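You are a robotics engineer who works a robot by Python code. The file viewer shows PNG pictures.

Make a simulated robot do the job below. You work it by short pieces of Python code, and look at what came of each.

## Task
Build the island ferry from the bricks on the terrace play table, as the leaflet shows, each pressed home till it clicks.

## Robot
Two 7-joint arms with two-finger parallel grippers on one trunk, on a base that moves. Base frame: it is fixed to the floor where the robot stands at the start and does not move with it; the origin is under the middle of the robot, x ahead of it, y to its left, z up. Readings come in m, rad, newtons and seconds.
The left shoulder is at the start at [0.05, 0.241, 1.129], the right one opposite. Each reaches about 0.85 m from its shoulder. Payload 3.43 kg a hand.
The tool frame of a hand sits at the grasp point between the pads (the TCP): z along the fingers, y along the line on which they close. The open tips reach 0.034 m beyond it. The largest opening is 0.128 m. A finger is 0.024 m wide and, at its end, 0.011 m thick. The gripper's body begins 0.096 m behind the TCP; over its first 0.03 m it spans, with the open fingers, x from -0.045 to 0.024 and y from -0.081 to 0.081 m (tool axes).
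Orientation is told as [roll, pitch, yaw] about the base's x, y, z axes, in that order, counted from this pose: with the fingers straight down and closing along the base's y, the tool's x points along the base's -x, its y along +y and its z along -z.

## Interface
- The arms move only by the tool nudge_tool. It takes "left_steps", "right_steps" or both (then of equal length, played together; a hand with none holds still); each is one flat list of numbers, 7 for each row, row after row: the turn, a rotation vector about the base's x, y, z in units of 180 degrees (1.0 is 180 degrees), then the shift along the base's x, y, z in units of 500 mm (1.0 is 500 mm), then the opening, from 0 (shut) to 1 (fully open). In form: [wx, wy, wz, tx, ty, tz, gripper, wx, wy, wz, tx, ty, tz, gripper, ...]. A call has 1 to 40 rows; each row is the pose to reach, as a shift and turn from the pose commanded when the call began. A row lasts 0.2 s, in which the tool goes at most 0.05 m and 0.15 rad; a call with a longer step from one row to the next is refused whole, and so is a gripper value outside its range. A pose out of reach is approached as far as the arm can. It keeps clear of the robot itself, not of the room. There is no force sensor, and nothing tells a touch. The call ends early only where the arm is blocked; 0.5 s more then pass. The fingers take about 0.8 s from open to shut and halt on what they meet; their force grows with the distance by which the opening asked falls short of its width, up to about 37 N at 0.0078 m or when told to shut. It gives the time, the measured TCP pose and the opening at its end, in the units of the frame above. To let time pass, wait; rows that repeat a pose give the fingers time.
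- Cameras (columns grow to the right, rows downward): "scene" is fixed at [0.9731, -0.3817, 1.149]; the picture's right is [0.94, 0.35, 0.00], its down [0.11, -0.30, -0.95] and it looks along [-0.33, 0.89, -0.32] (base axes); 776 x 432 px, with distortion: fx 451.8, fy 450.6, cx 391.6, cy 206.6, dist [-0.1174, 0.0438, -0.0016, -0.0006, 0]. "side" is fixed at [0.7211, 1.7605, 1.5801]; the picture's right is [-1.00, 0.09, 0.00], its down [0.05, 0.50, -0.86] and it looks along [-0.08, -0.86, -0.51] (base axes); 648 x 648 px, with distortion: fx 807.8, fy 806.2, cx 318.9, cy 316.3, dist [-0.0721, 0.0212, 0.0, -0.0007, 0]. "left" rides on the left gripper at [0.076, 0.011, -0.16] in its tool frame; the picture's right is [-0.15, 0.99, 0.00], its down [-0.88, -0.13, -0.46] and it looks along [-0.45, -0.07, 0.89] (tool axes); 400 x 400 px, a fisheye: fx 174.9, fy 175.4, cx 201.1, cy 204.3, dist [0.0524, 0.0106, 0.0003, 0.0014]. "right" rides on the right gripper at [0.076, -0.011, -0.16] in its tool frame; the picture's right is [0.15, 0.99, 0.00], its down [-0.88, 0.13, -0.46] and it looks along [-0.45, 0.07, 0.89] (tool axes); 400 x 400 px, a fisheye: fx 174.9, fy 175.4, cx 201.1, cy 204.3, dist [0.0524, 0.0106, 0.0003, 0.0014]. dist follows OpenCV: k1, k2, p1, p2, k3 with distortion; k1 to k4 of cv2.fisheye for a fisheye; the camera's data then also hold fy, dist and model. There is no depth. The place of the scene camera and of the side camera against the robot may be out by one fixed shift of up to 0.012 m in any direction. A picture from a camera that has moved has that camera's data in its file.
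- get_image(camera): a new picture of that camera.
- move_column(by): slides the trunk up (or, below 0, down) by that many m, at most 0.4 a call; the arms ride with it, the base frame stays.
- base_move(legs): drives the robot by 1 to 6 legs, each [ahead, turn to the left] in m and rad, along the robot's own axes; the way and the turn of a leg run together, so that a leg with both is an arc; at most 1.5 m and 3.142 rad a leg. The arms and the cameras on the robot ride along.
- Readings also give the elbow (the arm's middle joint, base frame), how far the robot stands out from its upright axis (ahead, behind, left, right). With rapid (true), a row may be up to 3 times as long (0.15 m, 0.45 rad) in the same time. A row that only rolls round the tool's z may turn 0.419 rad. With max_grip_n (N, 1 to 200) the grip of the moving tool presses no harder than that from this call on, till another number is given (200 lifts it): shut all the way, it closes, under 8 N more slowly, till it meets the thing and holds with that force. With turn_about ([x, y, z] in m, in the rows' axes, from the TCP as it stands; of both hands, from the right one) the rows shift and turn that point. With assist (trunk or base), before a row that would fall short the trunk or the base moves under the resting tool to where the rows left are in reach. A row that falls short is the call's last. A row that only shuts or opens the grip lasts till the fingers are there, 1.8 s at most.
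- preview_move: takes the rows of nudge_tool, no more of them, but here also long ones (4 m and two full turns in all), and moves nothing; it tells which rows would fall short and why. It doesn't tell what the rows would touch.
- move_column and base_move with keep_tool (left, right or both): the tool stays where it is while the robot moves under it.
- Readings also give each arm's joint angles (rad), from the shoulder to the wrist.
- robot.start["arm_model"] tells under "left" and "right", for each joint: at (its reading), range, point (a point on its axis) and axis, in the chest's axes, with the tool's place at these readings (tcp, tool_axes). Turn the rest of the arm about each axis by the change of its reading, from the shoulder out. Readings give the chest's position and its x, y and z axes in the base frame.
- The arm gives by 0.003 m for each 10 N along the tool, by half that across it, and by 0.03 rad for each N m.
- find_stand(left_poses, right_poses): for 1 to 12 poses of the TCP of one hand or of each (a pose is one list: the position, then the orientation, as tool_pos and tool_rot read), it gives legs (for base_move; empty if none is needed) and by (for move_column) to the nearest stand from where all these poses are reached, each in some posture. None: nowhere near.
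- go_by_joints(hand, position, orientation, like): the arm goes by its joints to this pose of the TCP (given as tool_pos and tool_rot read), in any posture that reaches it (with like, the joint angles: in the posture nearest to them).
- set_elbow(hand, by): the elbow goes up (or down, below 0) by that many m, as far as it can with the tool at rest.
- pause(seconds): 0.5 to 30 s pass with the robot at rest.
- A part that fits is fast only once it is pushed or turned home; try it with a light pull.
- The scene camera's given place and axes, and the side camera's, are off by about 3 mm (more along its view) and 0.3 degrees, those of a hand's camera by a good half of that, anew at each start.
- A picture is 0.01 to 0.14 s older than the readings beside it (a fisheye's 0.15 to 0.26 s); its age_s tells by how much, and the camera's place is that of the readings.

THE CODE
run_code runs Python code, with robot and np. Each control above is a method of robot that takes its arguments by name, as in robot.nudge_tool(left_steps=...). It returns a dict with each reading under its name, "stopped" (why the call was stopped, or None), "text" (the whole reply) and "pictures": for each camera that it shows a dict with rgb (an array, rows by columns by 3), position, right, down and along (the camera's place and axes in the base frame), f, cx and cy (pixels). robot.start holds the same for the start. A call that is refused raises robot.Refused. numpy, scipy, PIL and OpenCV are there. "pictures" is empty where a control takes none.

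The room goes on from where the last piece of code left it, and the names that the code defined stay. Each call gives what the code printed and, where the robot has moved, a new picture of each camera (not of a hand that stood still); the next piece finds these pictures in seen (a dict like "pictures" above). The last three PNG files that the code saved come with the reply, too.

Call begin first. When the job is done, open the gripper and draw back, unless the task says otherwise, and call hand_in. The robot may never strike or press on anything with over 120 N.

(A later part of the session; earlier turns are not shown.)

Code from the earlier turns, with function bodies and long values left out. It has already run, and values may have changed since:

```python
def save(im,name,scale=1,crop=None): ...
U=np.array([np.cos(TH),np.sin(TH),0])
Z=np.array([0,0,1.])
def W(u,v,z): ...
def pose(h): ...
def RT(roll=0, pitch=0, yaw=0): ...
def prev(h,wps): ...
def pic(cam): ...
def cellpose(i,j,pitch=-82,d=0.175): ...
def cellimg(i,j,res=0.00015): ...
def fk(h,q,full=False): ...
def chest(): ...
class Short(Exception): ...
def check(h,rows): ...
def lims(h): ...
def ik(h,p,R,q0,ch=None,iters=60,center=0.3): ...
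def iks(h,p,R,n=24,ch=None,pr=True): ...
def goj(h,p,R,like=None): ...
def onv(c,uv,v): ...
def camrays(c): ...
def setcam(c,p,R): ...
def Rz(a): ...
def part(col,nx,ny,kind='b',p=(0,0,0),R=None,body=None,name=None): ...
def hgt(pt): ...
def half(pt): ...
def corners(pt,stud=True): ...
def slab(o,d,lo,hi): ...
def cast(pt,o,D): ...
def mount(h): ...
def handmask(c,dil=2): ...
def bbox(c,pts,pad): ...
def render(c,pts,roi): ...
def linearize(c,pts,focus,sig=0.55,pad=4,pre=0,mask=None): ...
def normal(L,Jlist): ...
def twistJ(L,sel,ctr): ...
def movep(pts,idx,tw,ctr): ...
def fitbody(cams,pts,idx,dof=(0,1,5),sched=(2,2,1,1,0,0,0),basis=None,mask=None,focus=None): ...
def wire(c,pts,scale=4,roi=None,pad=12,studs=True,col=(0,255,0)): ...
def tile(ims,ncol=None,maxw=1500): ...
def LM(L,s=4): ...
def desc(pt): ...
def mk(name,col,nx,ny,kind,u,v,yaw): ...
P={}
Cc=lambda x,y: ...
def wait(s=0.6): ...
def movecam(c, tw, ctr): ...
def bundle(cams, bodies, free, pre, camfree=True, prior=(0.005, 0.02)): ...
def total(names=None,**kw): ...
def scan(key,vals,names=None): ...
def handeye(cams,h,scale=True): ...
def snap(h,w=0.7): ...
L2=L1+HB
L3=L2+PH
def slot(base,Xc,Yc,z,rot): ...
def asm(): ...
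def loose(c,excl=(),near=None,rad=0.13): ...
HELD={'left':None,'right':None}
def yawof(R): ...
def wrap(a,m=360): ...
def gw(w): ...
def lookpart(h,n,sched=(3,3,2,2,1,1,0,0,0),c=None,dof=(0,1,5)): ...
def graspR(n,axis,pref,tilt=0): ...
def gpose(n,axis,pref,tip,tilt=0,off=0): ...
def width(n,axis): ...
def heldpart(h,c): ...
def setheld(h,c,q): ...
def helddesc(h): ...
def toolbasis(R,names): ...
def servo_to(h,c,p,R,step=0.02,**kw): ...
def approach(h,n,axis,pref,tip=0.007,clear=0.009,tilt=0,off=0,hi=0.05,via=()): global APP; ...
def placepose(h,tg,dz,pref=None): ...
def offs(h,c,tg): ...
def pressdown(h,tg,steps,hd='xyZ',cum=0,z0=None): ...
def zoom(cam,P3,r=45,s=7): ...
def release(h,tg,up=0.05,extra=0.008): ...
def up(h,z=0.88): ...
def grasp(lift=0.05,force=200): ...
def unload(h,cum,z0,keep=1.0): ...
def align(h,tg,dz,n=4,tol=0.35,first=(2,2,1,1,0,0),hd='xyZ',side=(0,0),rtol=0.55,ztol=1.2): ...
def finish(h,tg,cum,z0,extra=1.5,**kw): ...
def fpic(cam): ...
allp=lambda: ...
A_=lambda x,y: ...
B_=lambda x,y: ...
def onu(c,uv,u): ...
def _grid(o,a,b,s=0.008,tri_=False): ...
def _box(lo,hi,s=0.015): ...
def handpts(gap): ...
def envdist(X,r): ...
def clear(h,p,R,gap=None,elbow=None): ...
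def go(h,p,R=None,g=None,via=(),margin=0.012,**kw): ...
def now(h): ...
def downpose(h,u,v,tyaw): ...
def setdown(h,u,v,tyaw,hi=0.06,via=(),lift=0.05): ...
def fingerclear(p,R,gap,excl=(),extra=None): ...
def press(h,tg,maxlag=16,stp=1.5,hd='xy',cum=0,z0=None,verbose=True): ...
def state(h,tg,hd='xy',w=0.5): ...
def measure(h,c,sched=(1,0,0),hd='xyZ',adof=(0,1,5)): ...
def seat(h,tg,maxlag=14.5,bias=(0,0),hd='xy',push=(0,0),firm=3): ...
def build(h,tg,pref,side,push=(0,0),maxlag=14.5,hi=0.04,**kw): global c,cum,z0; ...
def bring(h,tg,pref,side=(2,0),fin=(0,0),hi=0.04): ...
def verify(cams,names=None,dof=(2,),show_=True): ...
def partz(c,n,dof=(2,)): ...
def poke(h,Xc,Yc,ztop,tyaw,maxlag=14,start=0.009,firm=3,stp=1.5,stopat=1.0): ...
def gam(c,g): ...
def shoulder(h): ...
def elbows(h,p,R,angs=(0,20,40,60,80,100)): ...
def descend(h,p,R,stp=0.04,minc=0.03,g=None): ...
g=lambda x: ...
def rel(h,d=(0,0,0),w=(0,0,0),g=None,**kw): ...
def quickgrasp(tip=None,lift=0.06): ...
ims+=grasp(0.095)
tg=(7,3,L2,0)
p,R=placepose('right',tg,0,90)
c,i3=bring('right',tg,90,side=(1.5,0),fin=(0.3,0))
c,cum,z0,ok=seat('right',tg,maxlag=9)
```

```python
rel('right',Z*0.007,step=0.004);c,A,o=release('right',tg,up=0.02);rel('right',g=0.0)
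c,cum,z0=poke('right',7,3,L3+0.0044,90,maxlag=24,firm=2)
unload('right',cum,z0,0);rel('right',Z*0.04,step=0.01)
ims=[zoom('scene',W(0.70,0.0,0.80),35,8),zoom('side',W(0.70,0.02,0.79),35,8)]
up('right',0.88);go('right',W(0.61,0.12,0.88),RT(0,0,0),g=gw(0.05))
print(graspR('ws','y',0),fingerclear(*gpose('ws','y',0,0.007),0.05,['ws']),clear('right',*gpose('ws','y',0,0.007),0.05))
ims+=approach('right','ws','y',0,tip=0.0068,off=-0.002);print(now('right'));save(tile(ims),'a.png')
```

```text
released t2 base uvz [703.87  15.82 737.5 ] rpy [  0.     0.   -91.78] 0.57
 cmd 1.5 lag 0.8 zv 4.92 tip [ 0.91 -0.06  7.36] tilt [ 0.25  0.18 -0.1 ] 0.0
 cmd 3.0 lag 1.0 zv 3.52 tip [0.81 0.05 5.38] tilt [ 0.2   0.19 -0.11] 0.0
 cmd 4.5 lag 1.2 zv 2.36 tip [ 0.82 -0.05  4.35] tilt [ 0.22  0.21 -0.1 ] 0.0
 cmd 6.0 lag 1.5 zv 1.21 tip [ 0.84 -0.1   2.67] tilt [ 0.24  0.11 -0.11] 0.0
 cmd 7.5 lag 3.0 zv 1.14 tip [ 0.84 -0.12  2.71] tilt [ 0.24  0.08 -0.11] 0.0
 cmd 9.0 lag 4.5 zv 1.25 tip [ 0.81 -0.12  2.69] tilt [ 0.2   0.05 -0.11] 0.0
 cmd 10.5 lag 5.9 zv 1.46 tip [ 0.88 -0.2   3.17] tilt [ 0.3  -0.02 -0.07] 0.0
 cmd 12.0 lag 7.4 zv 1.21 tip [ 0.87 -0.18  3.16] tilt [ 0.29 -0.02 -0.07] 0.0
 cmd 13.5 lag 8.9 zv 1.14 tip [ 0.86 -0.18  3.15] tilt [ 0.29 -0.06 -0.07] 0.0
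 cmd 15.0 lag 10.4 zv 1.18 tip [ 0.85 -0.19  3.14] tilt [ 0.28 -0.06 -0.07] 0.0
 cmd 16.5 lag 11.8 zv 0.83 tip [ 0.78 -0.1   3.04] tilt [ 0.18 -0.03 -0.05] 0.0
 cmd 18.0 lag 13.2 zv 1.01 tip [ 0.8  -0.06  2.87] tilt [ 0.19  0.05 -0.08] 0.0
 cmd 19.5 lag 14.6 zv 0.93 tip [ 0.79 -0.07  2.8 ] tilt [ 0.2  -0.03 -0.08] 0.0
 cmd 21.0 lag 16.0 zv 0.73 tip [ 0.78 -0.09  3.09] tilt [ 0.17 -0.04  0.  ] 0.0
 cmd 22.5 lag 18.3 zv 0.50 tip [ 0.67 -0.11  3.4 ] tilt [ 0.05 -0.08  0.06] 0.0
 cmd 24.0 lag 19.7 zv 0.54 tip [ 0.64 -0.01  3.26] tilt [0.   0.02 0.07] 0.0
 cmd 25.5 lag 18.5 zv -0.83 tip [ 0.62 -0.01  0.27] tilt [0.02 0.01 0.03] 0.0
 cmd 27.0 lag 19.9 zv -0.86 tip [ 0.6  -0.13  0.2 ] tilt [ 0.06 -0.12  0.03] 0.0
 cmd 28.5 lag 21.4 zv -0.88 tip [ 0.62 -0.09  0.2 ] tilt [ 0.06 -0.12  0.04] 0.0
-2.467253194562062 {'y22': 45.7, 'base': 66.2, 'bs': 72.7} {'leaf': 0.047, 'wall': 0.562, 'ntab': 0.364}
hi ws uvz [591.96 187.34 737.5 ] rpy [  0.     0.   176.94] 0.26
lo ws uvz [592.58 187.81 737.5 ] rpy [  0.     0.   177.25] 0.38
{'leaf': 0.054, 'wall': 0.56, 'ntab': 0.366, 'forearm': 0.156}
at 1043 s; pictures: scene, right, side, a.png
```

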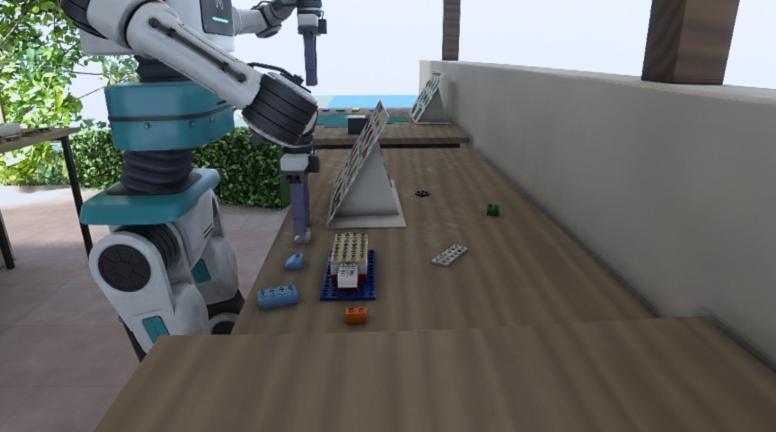

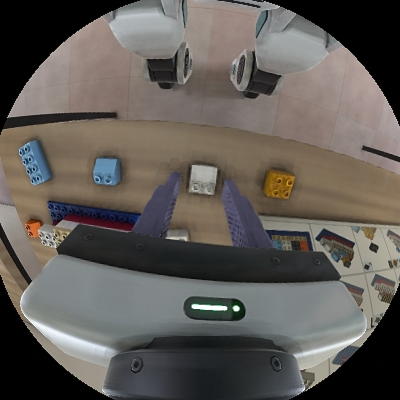

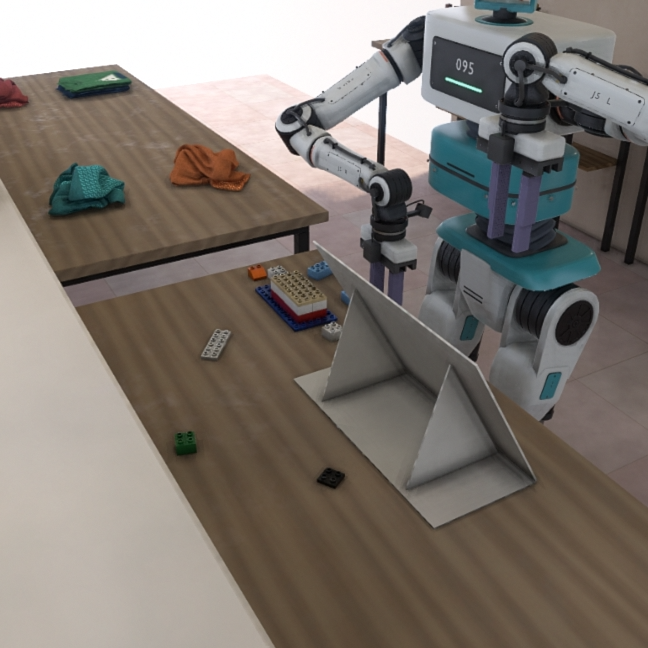

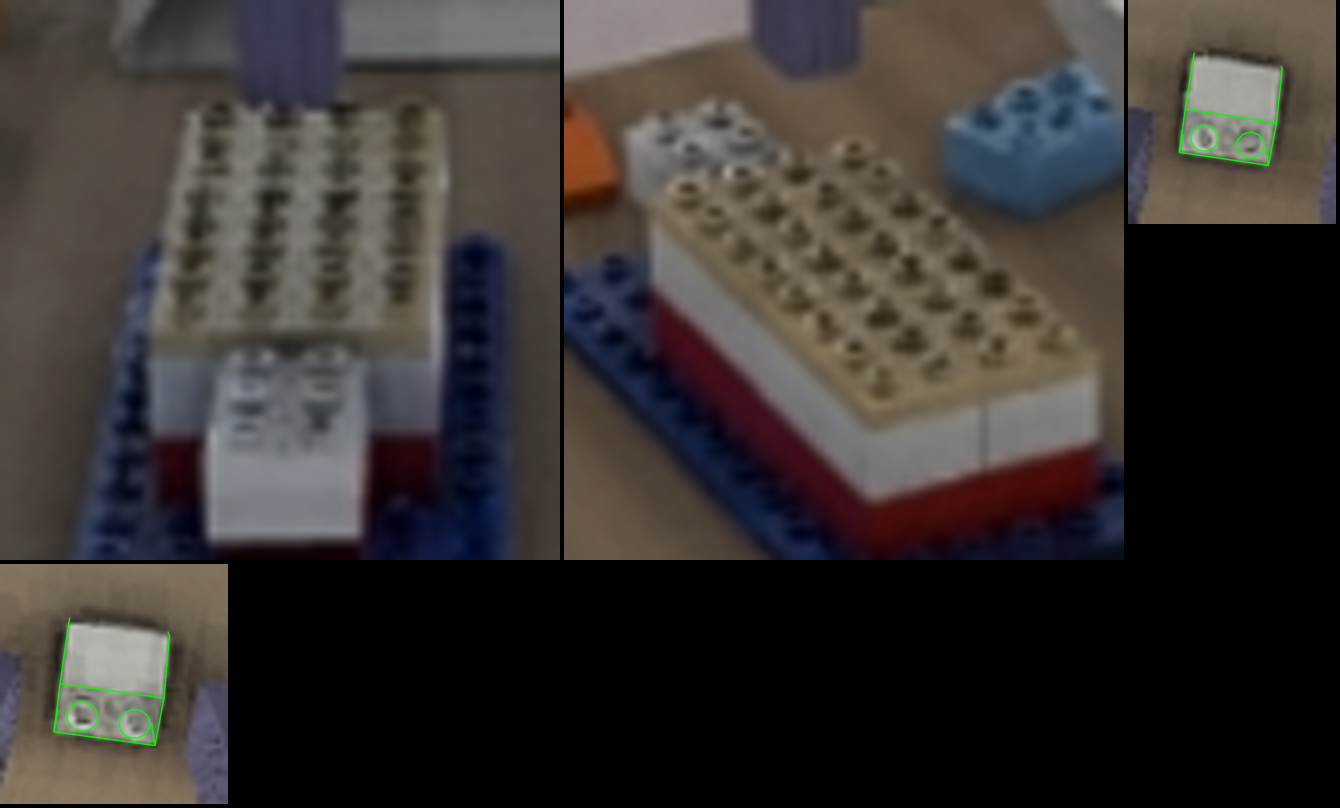

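```python
APP=APP[:4]+(0.003,0,-0.001,APP[7])
ims=grasp(0.10);tg=(10,3,L2,0)
p,R=placepose('right',tg,0,90);print(yawof(R),fingerclear(p,R,0.04,['ws']),clear('right',p,R,0.04))
c,i3=bring('right',tg,90,side=(1.5,0),fin=(0.3,0))
c,cum,z0,ok=seat('right',tg,maxlag=11)
save(tile(ims+i3+[zoom('scene',W(0.70,-0.03,0.80),35,8)]),'a.png')
```

```text
at grasp err [ 0.1 -1.1  0.9] [ 0.06 -0.08  0.34]
 at grasp err [ 0.6 -0.   0.9] [-0.09  0.41  0.56]
 gap 0.0307
 pred held ws xyz [ 0.64  0.   38.12] yaw -179.44 pitch 0.41 roll 0.07
 fit  held ws xyz [ 1.07 -0.36 38.12] yaw -179.87 pitch 0.41 roll 0.07 0.27 gap 0.0307
-91.85940623484278 {'w2': 2.9, 't2': 2.9, 'w3': 3.0} {'leaf': 0.258, 'wall': 0.427, 'ntab': 0.191}
 off XYZ [ 1.04 -1.99 41.56] rot [ 0.13 -0.2   0.17] | uvz [703.36  17.4  737.5 ] rpy [  0.     0.   -91.62] | ws xyz [ 1.06 -0.33 38.12] yaw -179.80 pitch 0.41 roll 0.07 0.44
 off XYZ [ 2.18 -0.16 28.93] rot [ 0.15 -0.24  0.45] | uvz [703.03  17.07 737.5 ] rpy [  0.     0.   -91.59] | ws xyz [ 1.16 -0.23 38.12] yaw -179.46 pitch 0.41 roll 0.07 0.42
 off XYZ [ 2.2  -0.23 28.93] rot [ 0.15 -0.24  0.61] | uvz [703.05  17.13 737.5 ] rpy [  0.     0.   -91.63] | ws xyz [ 1.14 -0.19 38.12] yaw -179.33 pitch 0.41 roll 0.07 0.41
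 off XYZ [ 2.2  -0.07  7.86] rot [-0.02 -0.21 -0.39] | uvz [702.64  17.05 737.5 ] rpy [  0.     0.   -91.77] | ws xyz [ 1.18 -0.31 38.12] yaw -179.93 pitch 0.41 roll 0.07 0.47
 off XYZ [ 2.36 -0.    7.96] rot [ 0.04 -0.21 -0.4 ] | uvz [702.73  17.06 737.5 ] rpy [  0.    0.  -91.8] | ws xyz [ 1.22 -0.31 38.12] yaw -179.96 pitch 0.41 roll 0.07 0.46
 off XYZ [0.22 0.07 6.86] rot [-0.03 -0.21 -0.34] | uvz [703.17  17.   737.5 ] rpy [  0.     0.   -91.84] | ws xyz [ 1.21 -0.33 38.12] yaw -179.94 pitch 0.41 roll 0.07 0.41
 cmd 1.5 lag -1.0 zv 4.84 off [-0.3   0.19  5.57] rot [ 0.08 -0.26 -0.34] [ 1.13 -0.31 38.12] 0.0307
 cmd 3.0 lag -0.4 zv 3.25 off [0.23 0.17 3.84] rot [ 0.03 -0.24 -0.41] [ 1.12 -0.3  38.12] 0.0307
 cmd 4.5 lag -0.7 zv 2.87 off [-0.05  0.13  2.66] rot [ 0.18 -0.26 -0.49] [ 1.17 -0.32 38.12] 0.0307
 cmd 6.0 lag 0.4 zv 2.68 off [0.17 0.15 3.2 ] rot [ 0.15 -0.28 -0.39] [ 1.14 -0.31 38.12] 0.0307
 cmd 7.5 lag 2.8 zv 2.58 off [0.4  0.21 3.49] rot [ 0.15 -0.29 -0.45] [ 1.16 -0.32 38.12] 0.0307
 cmd 9.0 lag 2.8 zv 1.16 off [0.16 0.14 1.89] rot [ 0.13 -0.29 -0.56] [ 1.01 -0.25 38.12] 0.0307
 cmd 10.5 lag 2.9 zv -0.02 off [-0.09  0.07  0.1 ] rot [ 0.11 -0.29 -0.39] [ 1.04 -0.27 38.12] 0.0307
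 cmd 12.0 lag 4.4 zv 0.00 off [0.01 0.06 0.1 ] rot [ 0.12 -0.2  -0.36] [ 1.07 -0.26 38.12] 0.0307
 cmd 13.5 lag 5.8 zv 0.01 off [-0.13  0.05 -0.26] rot [-0.03 -0.16 -0.39] [ 1.03 -0.26 38.12] 0.0307
 cmd 15.0 lag 7.3 zv 0.02 off [-0.15  0.05 -0.28] rot [-0.15 -0.22 -0.36] [ 1.03 -0.25 38.12] 0.0307
HOME z -0.28 lag 7.3
at 1070 s; pictures: scene, right, side, a.png
```

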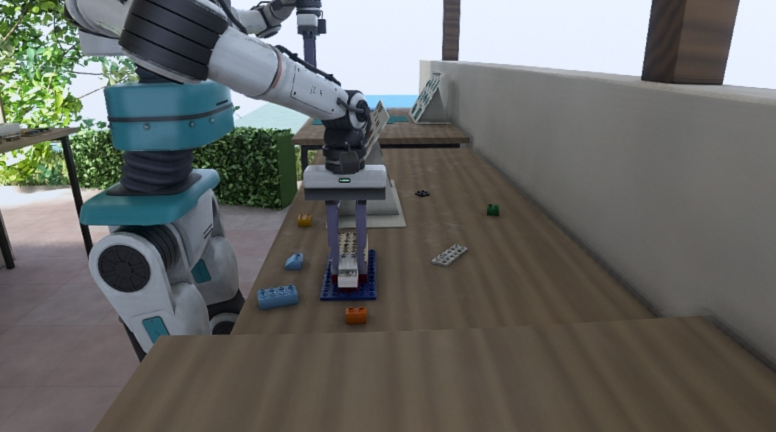

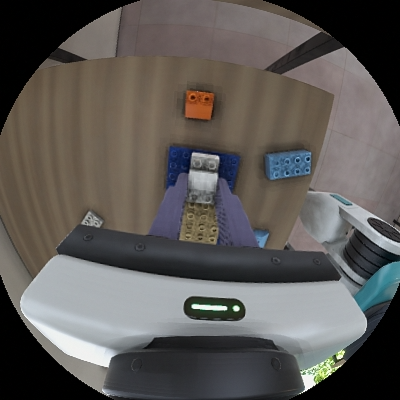

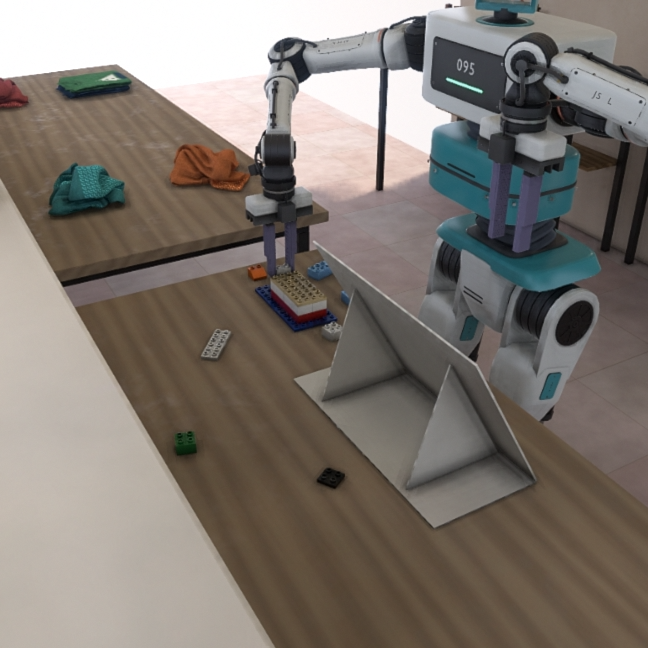

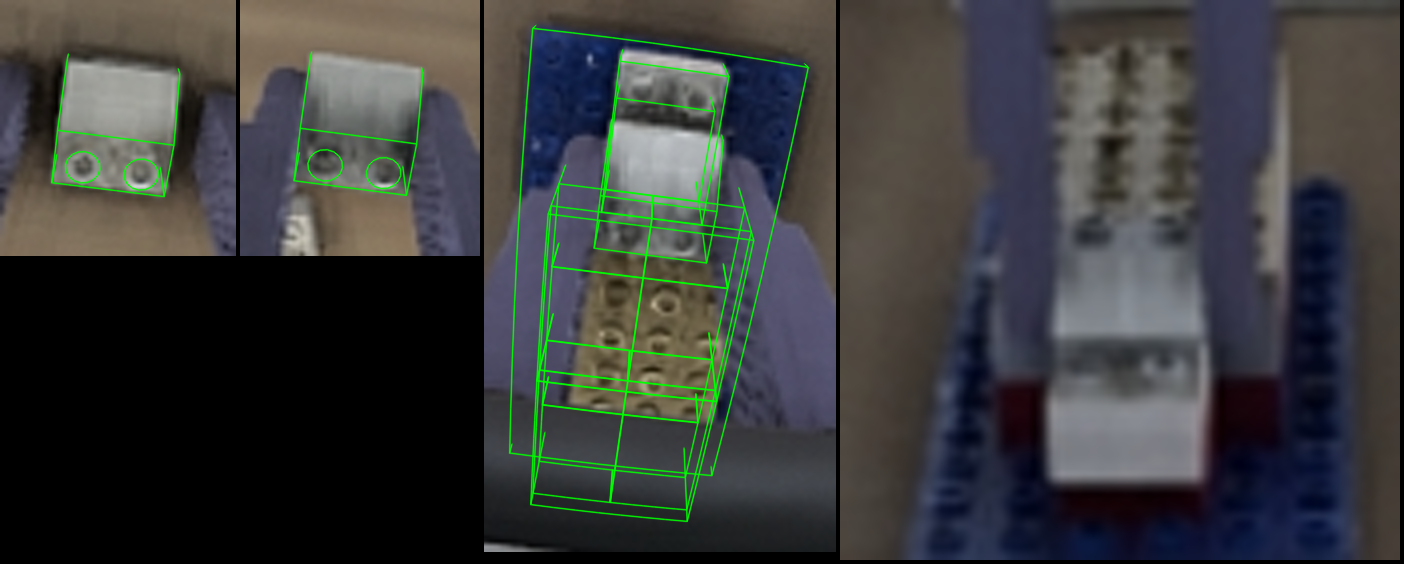

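```python
unload('right',cum,z0,keep=-0.5);c,A,o=release('right',tg)
up('right',0.89);go('right',W(0.70,0.10,0.89),RT(0,0,95),g=gw(0.05))
print(graspR('w22','y',95),fingerclear(*gpose('w22','y',95,0.007),0.05,['w22']),clear('right',*gpose('w22','y',95,0.007),0.05))
ims=approach('right','w22','y',95,tip=0.0075,hi=0.06);print(now('right'))
ims+=grasp(0.11);tg=(8,3,L3,0)
p,R=placepose('right',tg,0,90);print(fingerclear(p,R,0.04,['w22']),clear('right',p,R,0.04))
ims+=build('right',tg,90,(-2,0),maxlag=11)
save(tile(ims),'a.png')
```

```text
released ws base uvz [703.98  17.59 737.5 ] rpy [  0.     0.   -91.79] 0.49
100.26812760219417 {'base': 27.9, 'r2': 45.8, 'w4': 45.8} {'leaf': 0.037, 'wall': 0.429, 'ntab': 0.329}
hi w22 uvz [695.54 160.67 737.5 ] rpy [ 0.    0.   99.71] 0.41
lo w22 uvz [695.69 160.39 737.5 ] rpy [  0.     0.   100.04] 0.48
{'leaf': 0.037, 'wall': 0.428, 'ntab': 0.337, 'forearm': 0.093}
 at grasp err [-1.2 -1.2  1.5] [-0.11  0.21  0.04]
 at grasp err [-0.4  1.  -0.9] [-0.09  0.25 -0.17]
 gap 0.0303
 pred held w22 xyz [-1.09 -0.   44.38] yaw -0.17 pitch -0.07 roll 0.26
 fit  held w22 xyz [-0.72  0.08 44.38] yaw 0.34 pitch -0.06 roll 0.26 0.5 gap 0.0303
{'t2': 3.8, 'ws': 5.1, 'w2': 10.2} {'leaf': 0.226, 'wall': 0.425, 'ntab': 0.222}
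 off XYZ [-1.12 -1.27 40.58] rot [-0.01  0.11 -0.3 ] | uvz [703.29  18.   737.5 ] rpy [  0.     0.   -91.59] | w22 xyz [-0.61 -0.13 44.38] yaw 0.32 pitch -0.06 roll 0.26 0.57
 off XYZ [-2.73 -0.16 29.45] rot [-0.01  0.14 -0.54] | uvz [703.74  17.68 737.5 ] rpy [  0.     0.   -91.59] | w22 xyz [-0.55 -0.23 44.38] yaw 0.10 pitch -0.07 roll 0.26 0.55
 off XYZ [-2.71 -0.11 29.45] rot [-0.01  0.14 -0.61] | uvz [703.67  17.7  737.5 ] rpy [  0.     0.   -91.56] | w22 xyz [-0.56 -0.21 44.38] yaw 0.06 pitch -0.07 roll 0.26 0.54
 off XYZ [-1.61 -0.77  7.42] rot [0.04 0.03 0.06] | uvz [703.41  17.98 737.5 ] rpy [  0.     0.   -91.65] | w22 xyz [-1.05 -0.15 44.38] yaw 0.10 pitch -0.07 roll 0.26 0.49
 off XYZ [-2.   -0.97  7.42] rot [0.04 0.02 0.93] | uvz [703.29  18.03 737.5 ] rpy [  0.     0.   -91.63] | w22 xyz [-1.6   0.18 44.38] yaw 0.99 pitch -0.06 roll 0.26 0.53
 off XYZ [-0.36  0.73  7.36] rot [0.02 0.01 0.4 ] | uvz [704.49  16.77 737.5 ] rpy [  0.     0.   -91.75] | w22 xyz [-1.17  0.03 44.38] yaw 0.88 pitch -0.06 roll 0.26 0.5
 off XYZ [-0.11  0.02  7.06] rot [0.14 0.02 0.45] | uvz [704.56  15.82 737.5 ] rpy [  0.     0.   -91.98] | w22 xyz [-0.84 -0.05 44.38] yaw 0.72 pitch -0.06 roll 0.26 0.53
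 cmd 1.5 lag 0.4 zv 4.36 off [-1.81  0.99  6.25] rot [0.05 0.08 0.53] [-1.35 -0.01 44.38] 0.0303
 cmd 3.0 lag 0.5 zv 2.73 off [-2.38  0.25  4.37] rot [0.07 0.04 0.45] [-1.94  0.14 44.38] 0.0303
   slid [ 2.38 -0.25] lag 1.2 zv 2.89 off [-1.94  0.23  5.74] rot [0.03 0.06 0.59]
 cmd 4.5 lag 2.6 zv 2.94 off [-2.83 -0.13  5.69] rot [-0.04  0.05  0.6 ] [-3.67  0.71 44.38] 0.0303
 cmd 6.0 lag 4.1 zv 1.91 off [-5.07 -0.25  4.93] rot [-0.05  0.03  0.65] [-5.6   0.78 44.38] 0.0303
 cmd 7.5 lag 5.6 zv 2.92 off [-5.61  0.05  4.94] rot [-0.19  0.03  0.6 ] [-6.19  0.54 44.38] 0.0303
 cmd 9.0 lag 7.1 zv 2.95 off [-5.77  0.2   4.95] rot [-0.2   0.04  0.66] [-6.35  0.37 44.38] 0.0303
 cmd 10.5 lag 8.5 zv 2.73 off [-5.97  0.33  4.27] rot [-0.19  0.07  0.68] [-6.45  0.21 44.38] 0.0303
 cmd 12.0 lag 10.0 zv 2.79 off [-6.1   0.37  4.32] rot [-0.23  0.13  0.75] [-6.55  0.15 44.38] 0.0303
 cmd 13.5 lag 11.3 zv 2.12 off [-6.16  0.66  4.14] rot [-0.36  0.26  0.73] [-6.59  0.05 44.38] 0.0303
NOT home z 4.14 lag 11.3
at 1106 s; pictures: scene, right, side, a.png
```

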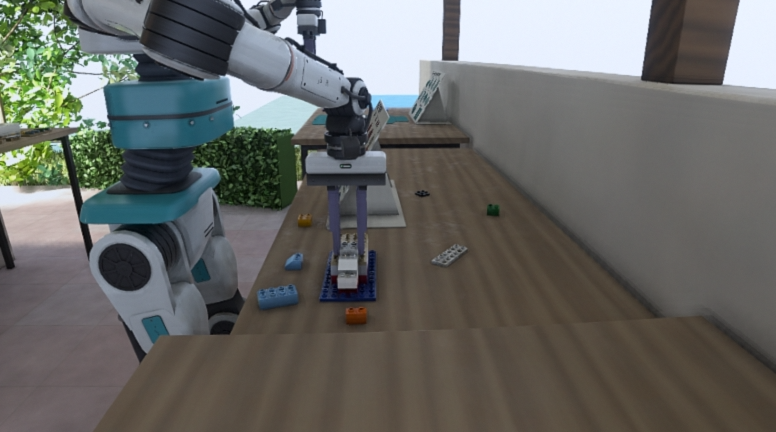

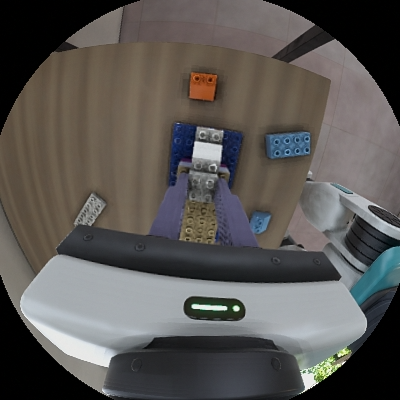

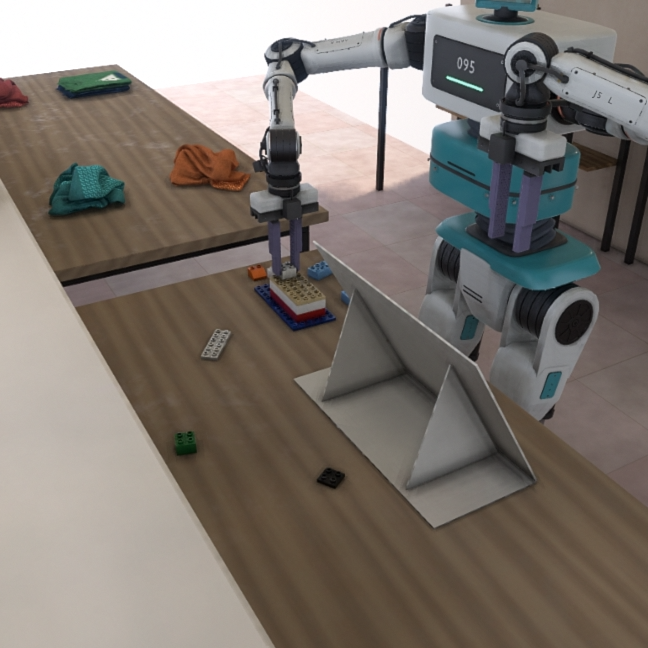

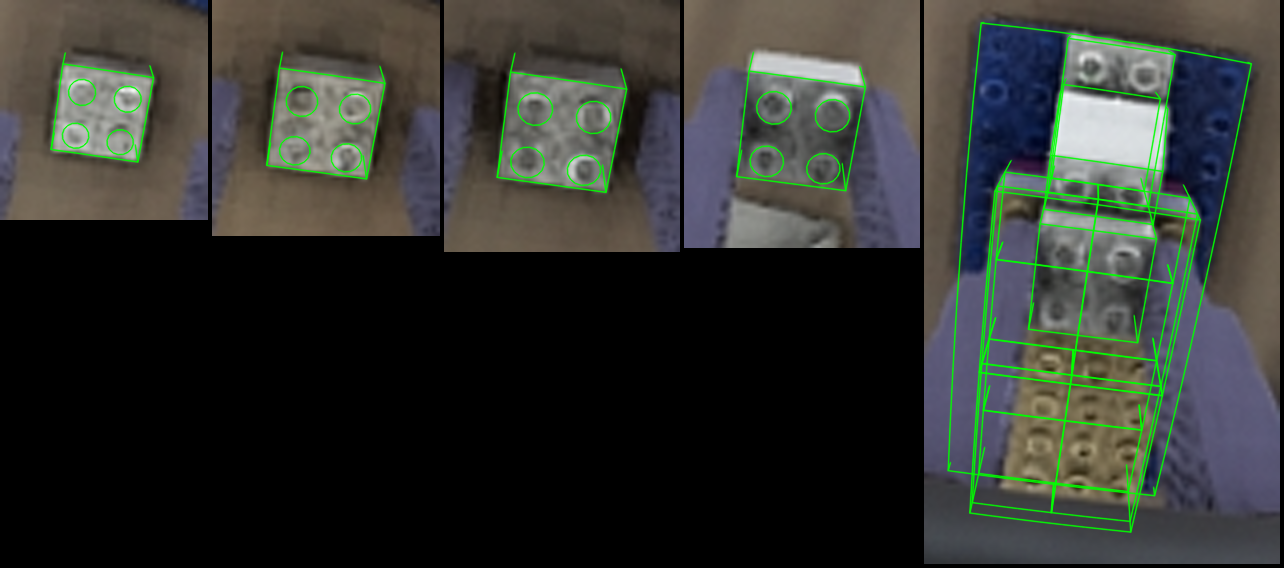

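```python
c=snap('right');HELD['right']['p'][:2]=[-0.0006,-0.0002];ims=[wire(c,[heldpart('right',c)],8,pad=25)]
e,w,zv=meas2('right',c,tg,'');print(e,w,zv)
unload('right',cum,z0,keep=0);rel('right',Z*0.04,step=0.008)
p,R=pose('right');go('right',p+U*0.11,R)
c=snap('right');q=heldpart('right',c);o=fitbody([c],[q],[0],basis=toolbasis(c['tR'],'xyZ'),sched=(2,2,1,1,0,0,0));setheld('right',c,q);print(helddesc('right'))
ims.append(wire(c,[q],8));save(tile(ims),'a.png')
```

```text
[-0.1318  0.8968  4.113 ] [-0.3613  0.2588  0.7652] 2.986128599001627
held w22 xyz [-0.6  -0.02 44.38] yaw 0.05 pitch -0.07 roll 0.26
at 1110 s; pictures: scene, right, side, a.png
```

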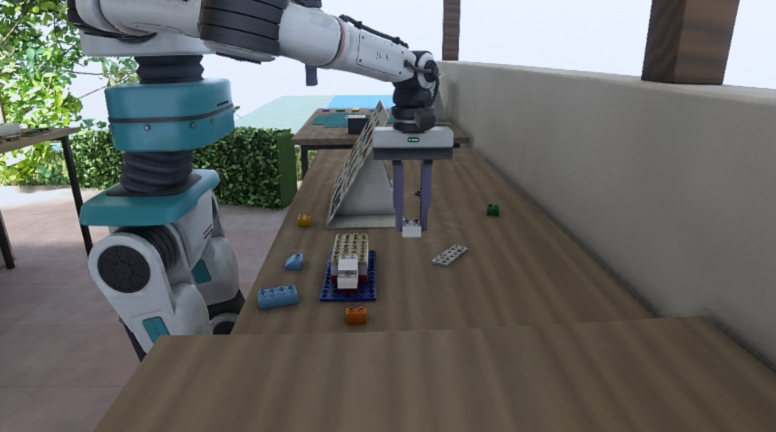

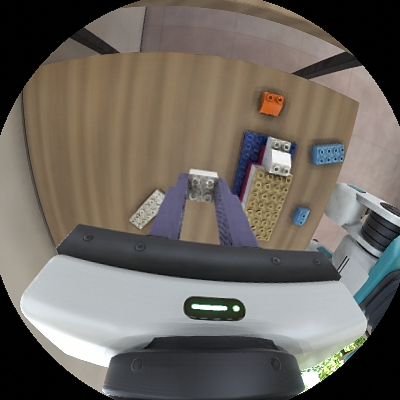

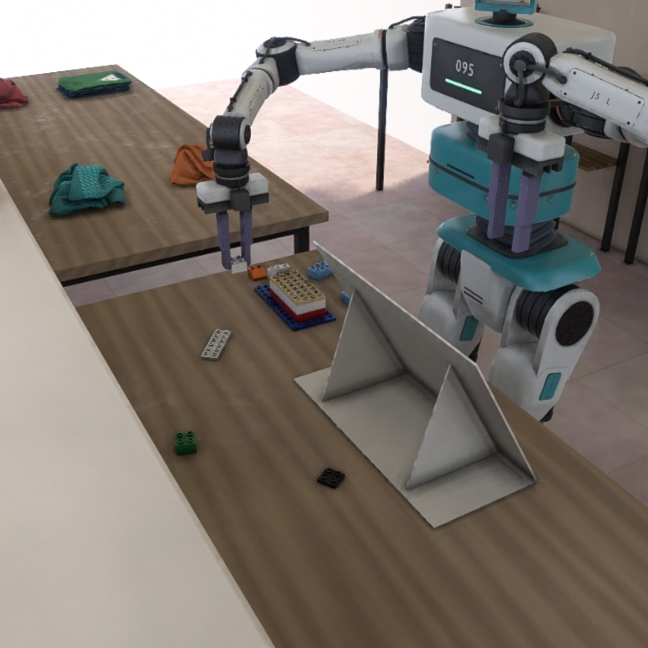

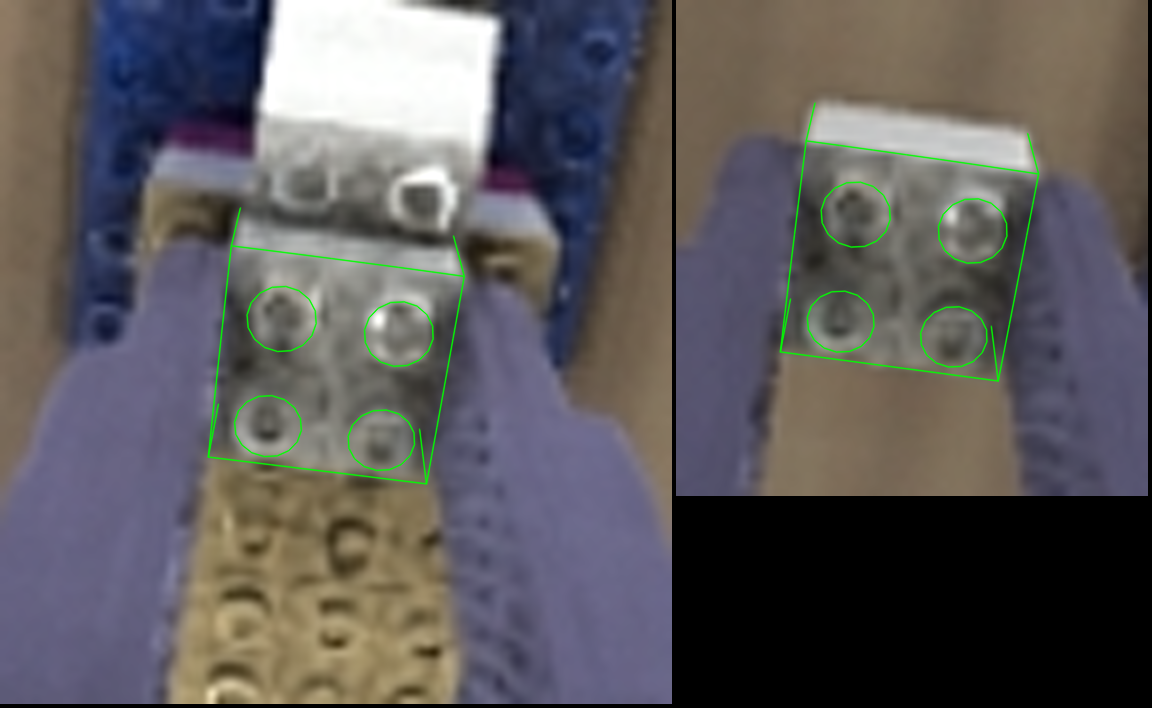

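```python
def bring(h,tg,pref,side=(2,0),fin=(0,0),hi=0.04):
    p,R=placepose(h,tg,hi,pref);go(h,p+P['base']['R']@np.r_[side,0]/1000,R)
    c,i2=align(h,tg,0.03,n=3,side=side,tol=1.0,ztol=2,hd='')
    c,i2=align(h,tg,0.008,n=2,first=(1,0,0),side=side,tol=0.8,hd='')
    c,i3=align(h,tg,0.007,n=5,first=(1,0,0),side=fin,tol=0.45,ztol=1.5,hd='');return c,i3
HELD['right']['p'][1]=-0.00015
ims=build('right',tg,90,(-1.5,0),maxlag=11,hd='')
save(tile(ims),'a.png')
```

```text
off XYZ [-3.79 -1.94 41.78] rot [ 0.    0.11 -0.14] | uvz [703.48  13.37 737.5 ] rpy [  0.     0.   -92.09] | w22 xyz [-0.6  -0.15 44.38] yaw 0.05 pitch -0.07 roll 0.26 0.62
 off XYZ [-1.29  1.24 29.14] rot [-0.02  0.05 -0.11] | uvz [703.73  12.95 737.5 ] rpy [  0.     0.   -92.09] | w22 xyz [-0.6  -0.15 44.38] yaw 0.05 pitch -0.07 roll 0.26 0.52
 off XYZ [-1.38  0.18 29.54] rot [ 0.03  0.06 -0.11] | uvz [703.36  12.49 737.5 ] rpy [  0.     0.   -92.09] | w22 xyz [-0.6  -0.15 44.38] yaw 0.05 pitch -0.07 roll 0.26 0.54
 off XYZ [-1.49  0.14 29.54] rot [ 0.03  0.06 -0.07] | uvz [703.39  12.44 737.5 ] rpy [  0.     0.   -92.13] | w22 xyz [-0.6  -0.15 44.38] yaw 0.05 pitch -0.07 roll 0.26 0.53
 off XYZ [-1.22 -0.49  8.3 ] rot [ 0.02  0.15 -0.16] | uvz [703.67  13.72 737.5 ] rpy [  0.     0.   -92.02] | w22 xyz [-0.6  -0.15 44.38] yaw 0.05 pitch -0.07 roll 0.26 0.57
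 off XYZ [-0.86 -0.43  8.4 ] rot [ 0.02  0.15 -0.15] | uvz [703.63  13.97 737.5 ] rpy [  0.     0.   -92.03] | w22 xyz [-0.6  -0.15 44.38] yaw 0.05 pitch -0.07 roll 0.26 0.56
 off XYZ [ 0.05 -0.47  6.19] rot [-0.    0.12 -0.12] | uvz [703.73  13.39 737.5 ] rpy [  0.     0.   -92.11] | w22 xyz [-0.6  -0.15 44.38] yaw 0.05 pitch -0.07 roll 0.26 0.48
 off XYZ [-0.    0.57  7.13] rot [ 0.06  0.12 -0.09] | uvz [703.92  13.32 737.5 ] rpy [  0.     0.   -92.13] | w22 xyz [-0.6  -0.15 44.38] yaw 0.05 pitch -0.07 roll 0.26 0.56
 off XYZ [-0.01  0.56  7.13] rot [ 0.06  0.12 -0.13] | uvz [703.85  13.33 737.5 ] rpy [  0.     0.   -92.08] | w22 xyz [-0.6  -0.15 44.38] yaw 0.05 pitch -0.07 roll 0.26 0.53
 off XYZ [ 0.08 -0.39  8.12] rot [-0.02  0.1  -0.17] | uvz [704.15  14.05 737.5 ] rpy [  0.     0.   -92.04] | w22 xyz [-0.6  -0.15 44.38] yaw 0.05 pitch -0.07 roll 0.26 0.55
 cmd 1.5 lag -2.0 zv 3.88 off [ 0.02 -0.54  5.39] rot [ 0.01  0.14 -0.1 ] [-0.6  -0.15 44.38] 0.0303
 cmd 3.0 lag -1.5 zv 1.70 off [-0.27 -0.02  4.  ] rot [-0.07  0.06 -0.02] [-0.6  -0.15 44.38] 0.0303
 cmd 4.5 lag -0.3 zv 1.36 off [-0.3   0.02  3.7 ] rot [ 0.    0.06 -0.08] [-0.6  -0.15 44.38] 0.0303
 cmd 6.0 lag 1.0 zv 1.32 off [-0.23  0.03  3.49] rot [ 0.01  0.06 -0.12] [-0.6  -0.15 44.38] 0.0303
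 cmd 7.5 lag 3.3 zv 1.20 off [-0.22  0.    3.43] rot [ 0.17 -0.02 -0.09] [-0.6  -0.15 44.38] 0.0303
 cmd 9.0 lag 2.6 zv -0.26 off [-0.23  0.02  2.69] rot [ 0.04 -0.01 -0.08] [-0.6  -0.15 44.38] 0.0303
 cmd 10.5 lag 2.5 zv -0.58 off [-0.35 -0.04  0.75] rot [ 0.21  0.02 -0.03] [-0.6  -0.15 44.38] 0.0303
 cmd 12.0 lag 4.2 zv -1.38 off [-0.39 -0.02  0.2 ] rot [-0.03 -0.01 -0.07] [-0.6  -0.15 44.38] 0.0303
 cmd 13.5 lag 5.7 zv -1.43 off [-0.38 -0.04  0.19] rot [-0.09  0.04 -0.07] [-0.6  -0.15 44.38] 0.0303
 cmd 15.0 lag 7.1 zv -1.38 off [-0.39 -0.03  0.11] rot [-0.03  0.08 -0.08] [-0.6  -0.15 44.38] 0.0303
HOME z 0.11 lag 7.1
released w22 base uvz [703.5   13.63 737.5 ] rpy [  0.    0.  -92.1] 0.64
at 1136 s; pictures: scene, right, side, a.png
```

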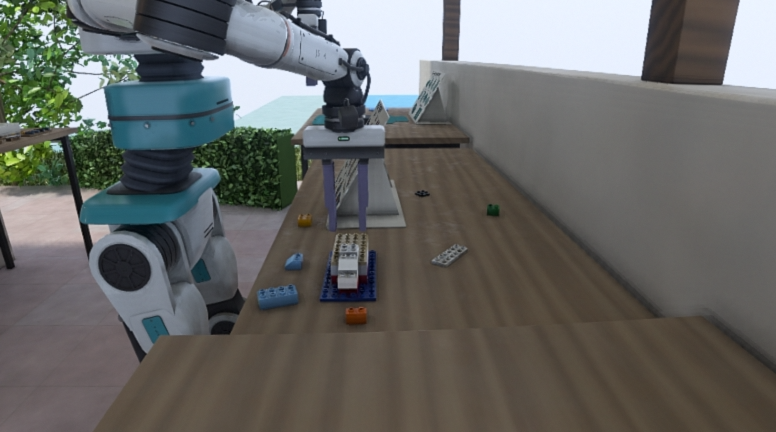

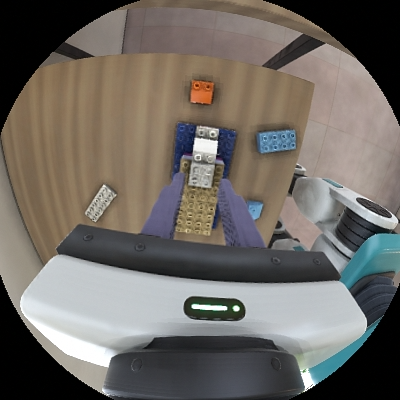

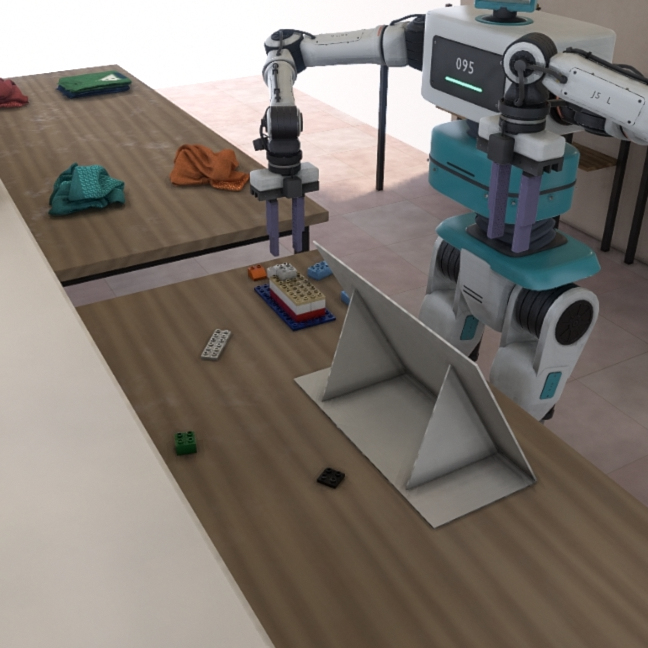

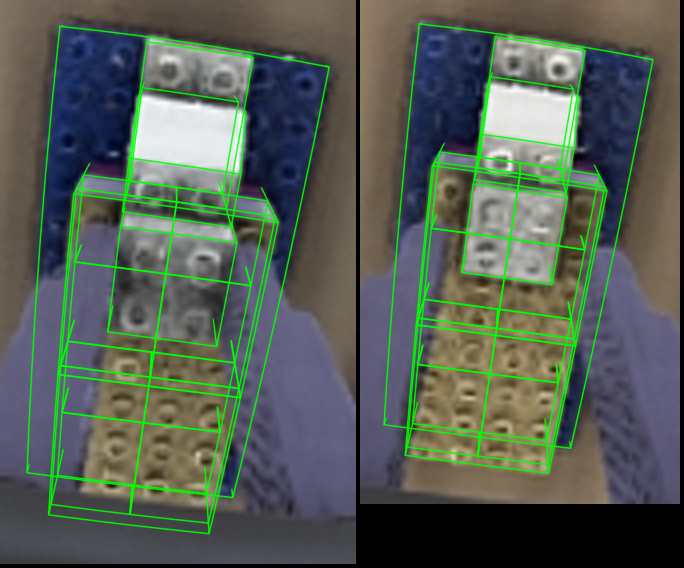

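```python
up('right',0.91);go('right',W(0.60,-0.06,0.90),RT(0,0,20),g=gw(0.05))
print(graspR('b24','y',20),fingerclear(*gpose('b24','y',20,0.007),0.05,['b24']))
ims=approach('right','b24','y',20,tip=0.0075);print(now('right'))
ims+=grasp(0.12);tg=(5,3,L3,0)
p,R=placepose('right',tg,0,90);print(fingerclear(p,R,0.04,['b24']),clear('right',p,R,0.04))
ims+=build('right',tg,90,(-2,0),maxlag=14,hd='')
save(tile(ims),'a.png')
```

```text
16.763903896972167 {'base': 55.3, 'bs': 80.2, 'w23': 85.5}
hi b24 uvz [581.93 -79.08 737.5 ] rpy [ 0.    0.   17.06] 0.45
lo b24 uvz [581.72 -79.05 737.5 ] rpy [ 0.    0.   16.75] 0.53
{'leaf': 0.267, 'wall': 0.56, 'ntab': 0.126, 'forearm': 0.241}
 at grasp err [-0.5  1.  -0.8] [-0.16  0.28  0.33]
 gap 0.0302
 pred held b24 xyz [ 0.46  0.   44.3 ] yaw 0.33 pitch 0.31 roll 0.06
 fit  held b24 xyz [ 0.13  0.18 44.3 ] yaw 0.51 pitch 0.31 roll 0.06 0.61 gap 0.0302
{'t2': 3.8, 't1': 3.9, 'w2': 10.2} {'leaf': 0.183, 'wall': 0.423, 'ntab': 0.251}
 off XYZ [-3.31  0.91 39.93] rot [ 0.11  0.13 -0.15] | uvz [703.8   12.63 737.5 ] rpy [  0.     0.   -92.18] | b24 xyz [ 0.13  0.18 44.3 ] yaw 0.51 pitch 0.31 roll 0.06 0.74
 off XYZ [-2.09 -0.78 28.44] rot [ 0.2   0.16 -0.13] | uvz [703.73  13.07 737.5 ] rpy [  0.     0.   -92.18] | b24 xyz [ 0.13  0.18 44.3 ] yaw 0.51 pitch 0.31 roll 0.06 0.67
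 off XYZ [-2.01 -0.65 28.44] rot [ 0.2   0.16 -0.14] | uvz [703.68  13.07 737.5 ] rpy [  0.     0.   -92.18] | b24 xyz [ 0.13  0.18 44.3 ] yaw 0.51 pitch 0.31 roll 0.06 0.66
 off XYZ [-0.72 -0.63  8.18] rot [ 0.17  0.14 -0.15] | uvz [703.94  12.78 737.5 ] rpy [  0.     0.   -92.22] | b24 xyz [ 0.13  0.18 44.3 ] yaw 0.51 pitch 0.31 roll 0.06 0.67
 off XYZ [-0.75 -0.61  8.23] rot [ 0.17  0.14 -0.13] | uvz [703.97  12.69 737.5 ] rpy [  0.     0.   -92.29] | b24 xyz [ 0.13  0.18 44.3 ] yaw 0.51 pitch 0.31 roll 0.06 0.64
 off XYZ [-0.9   0.52  8.5 ] rot [ 0.2   0.16 -0.2 ] | uvz [703.72  13.39 737.5 ] rpy [  0.     0.   -92.11] | b24 xyz [ 0.13  0.18 44.3 ] yaw 0.51 pitch 0.31 roll 0.06 0.66
 off XYZ [-0.26  0.45  7.73] rot [ 0.33  0.16 -0.05] | uvz [704.35  12.46 737.5 ] rpy [  0.     0.   -92.29] | b24 xyz [ 0.13  0.18 44.3 ] yaw 0.51 pitch 0.31 roll 0.06 0.7
 cmd 1.5 lag 0.2 zv 4.62 off [-0.77  0.51  6.04] rot [ 0.18  0.15 -0.06] [ 0.13  0.18 44.3 ] 0.0302
 cmd 3.0 lag -0.2 zv 2.32 off [-0.74  0.4   3.72] rot [ 0.16  0.12 -0.03] [ 0.13  0.18 44.3 ] 0.0302
   slid [ 0.74 -0.4 ] lag 0.5 zv 2.19 off [-0.72 -0.52  4.53] rot [0.23 0.14 0.06]
   slid [0.72 0.52] lag -1.4 zv 1.87 off [-0.69 -0.59  3.69] rot [0.24 0.16 0.1 ]
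   slid [0.69 0.59] lag 0.2 zv 2.02 off [-0.68  0.06  3.75] rot [0.23 0.18 0.16]
   slid [ 0.68 -0.06] lag 0.2 zv 2.26 off [-0.67  0.05  3.75] rot [0.23 0.17 0.17]
 cmd 4.5 lag 1.4 zv 2.10 off [-0.69  0.03  3.46] rot [0.22 0.19 0.17] [ 0.13  0.18 44.3 ] 0.0302
 cmd 6.0 lag 2.7 zv 1.40 off [-0.8  -0.51  3.47] rot [0.26 0.29 0.56] [ 0.13  0.18 44.3 ] 0.0302
 cmd 7.5 lag 3.9 zv 1.13 off [-0.8  -0.49  3.16] rot [0.23 0.04 0.58] [ 0.13  0.18 44.3 ] 0.0302
 cmd 9.0 lag 5.3 zv 0.99 off [-0.8  -0.5   3.08] rot [ 0.24 -0.    0.61] [ 0.13  0.18 44.3 ] 0.0302
 cmd 10.5 lag 6.7 zv 0.96 off [-0.82 -0.52  3.  ] rot [0.25 0.1  0.61] [ 0.13  0.18 44.3 ] 0.0302
 cmd 12.0 lag 6.6 zv 0.82 off [-0.82 -0.5   2.17] rot [ 0.3  -0.01  0.57] [ 0.13  0.18 44.3 ] 0.0302
 cmd 13.5 lag 8.0 zv 0.66 off [-0.82 -0.49  2.04] rot [ 0.25 -0.05  0.57] [ 0.13  0.18 44.3 ] 0.0302
 cmd 15.0 lag 9.2 zv 0.45 off [-0.86 -0.48  1.69] rot [ 0.3  -0.2   0.57] [ 0.13  0.18 44.3 ] 0.0302
 cmd 16.5 lag 9.4 zv -1.64 off [-0.86 -0.42 -0.17] rot [ 0.22 -0.01  0.56] [ 0.13  0.18 44.3 ] 0.0302
 cmd 18.0 lag 10.9 zv -1.79 off [-0.83 -0.44 -0.21] rot [ 0.15 -0.07  0.58] [ 0.13  0.18 44.3 ] 0.0302
 cmd 19.5 lag 12.4 zv -1.89 off [-0.84 -0.44 -0.19] rot [ 0.1  -0.06  0.57] [ 0.13  0.18 44.3 ] 0.0302
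 cmd 21.0 lag 13.8 zv -1.92 off [-0.86 -0.45 -0.29] rot [ 0.1  -0.05  0.58] [ 0.13  0.18 44.3 ] 0.0302
HOME z -0.29 lag 13.8
released b24 base uvz [704.32   8.13 737.5 ] rpy [  0.     0.   -92.86] 0.71
at 1181 s; pictures: scene, right, side, a.png
```

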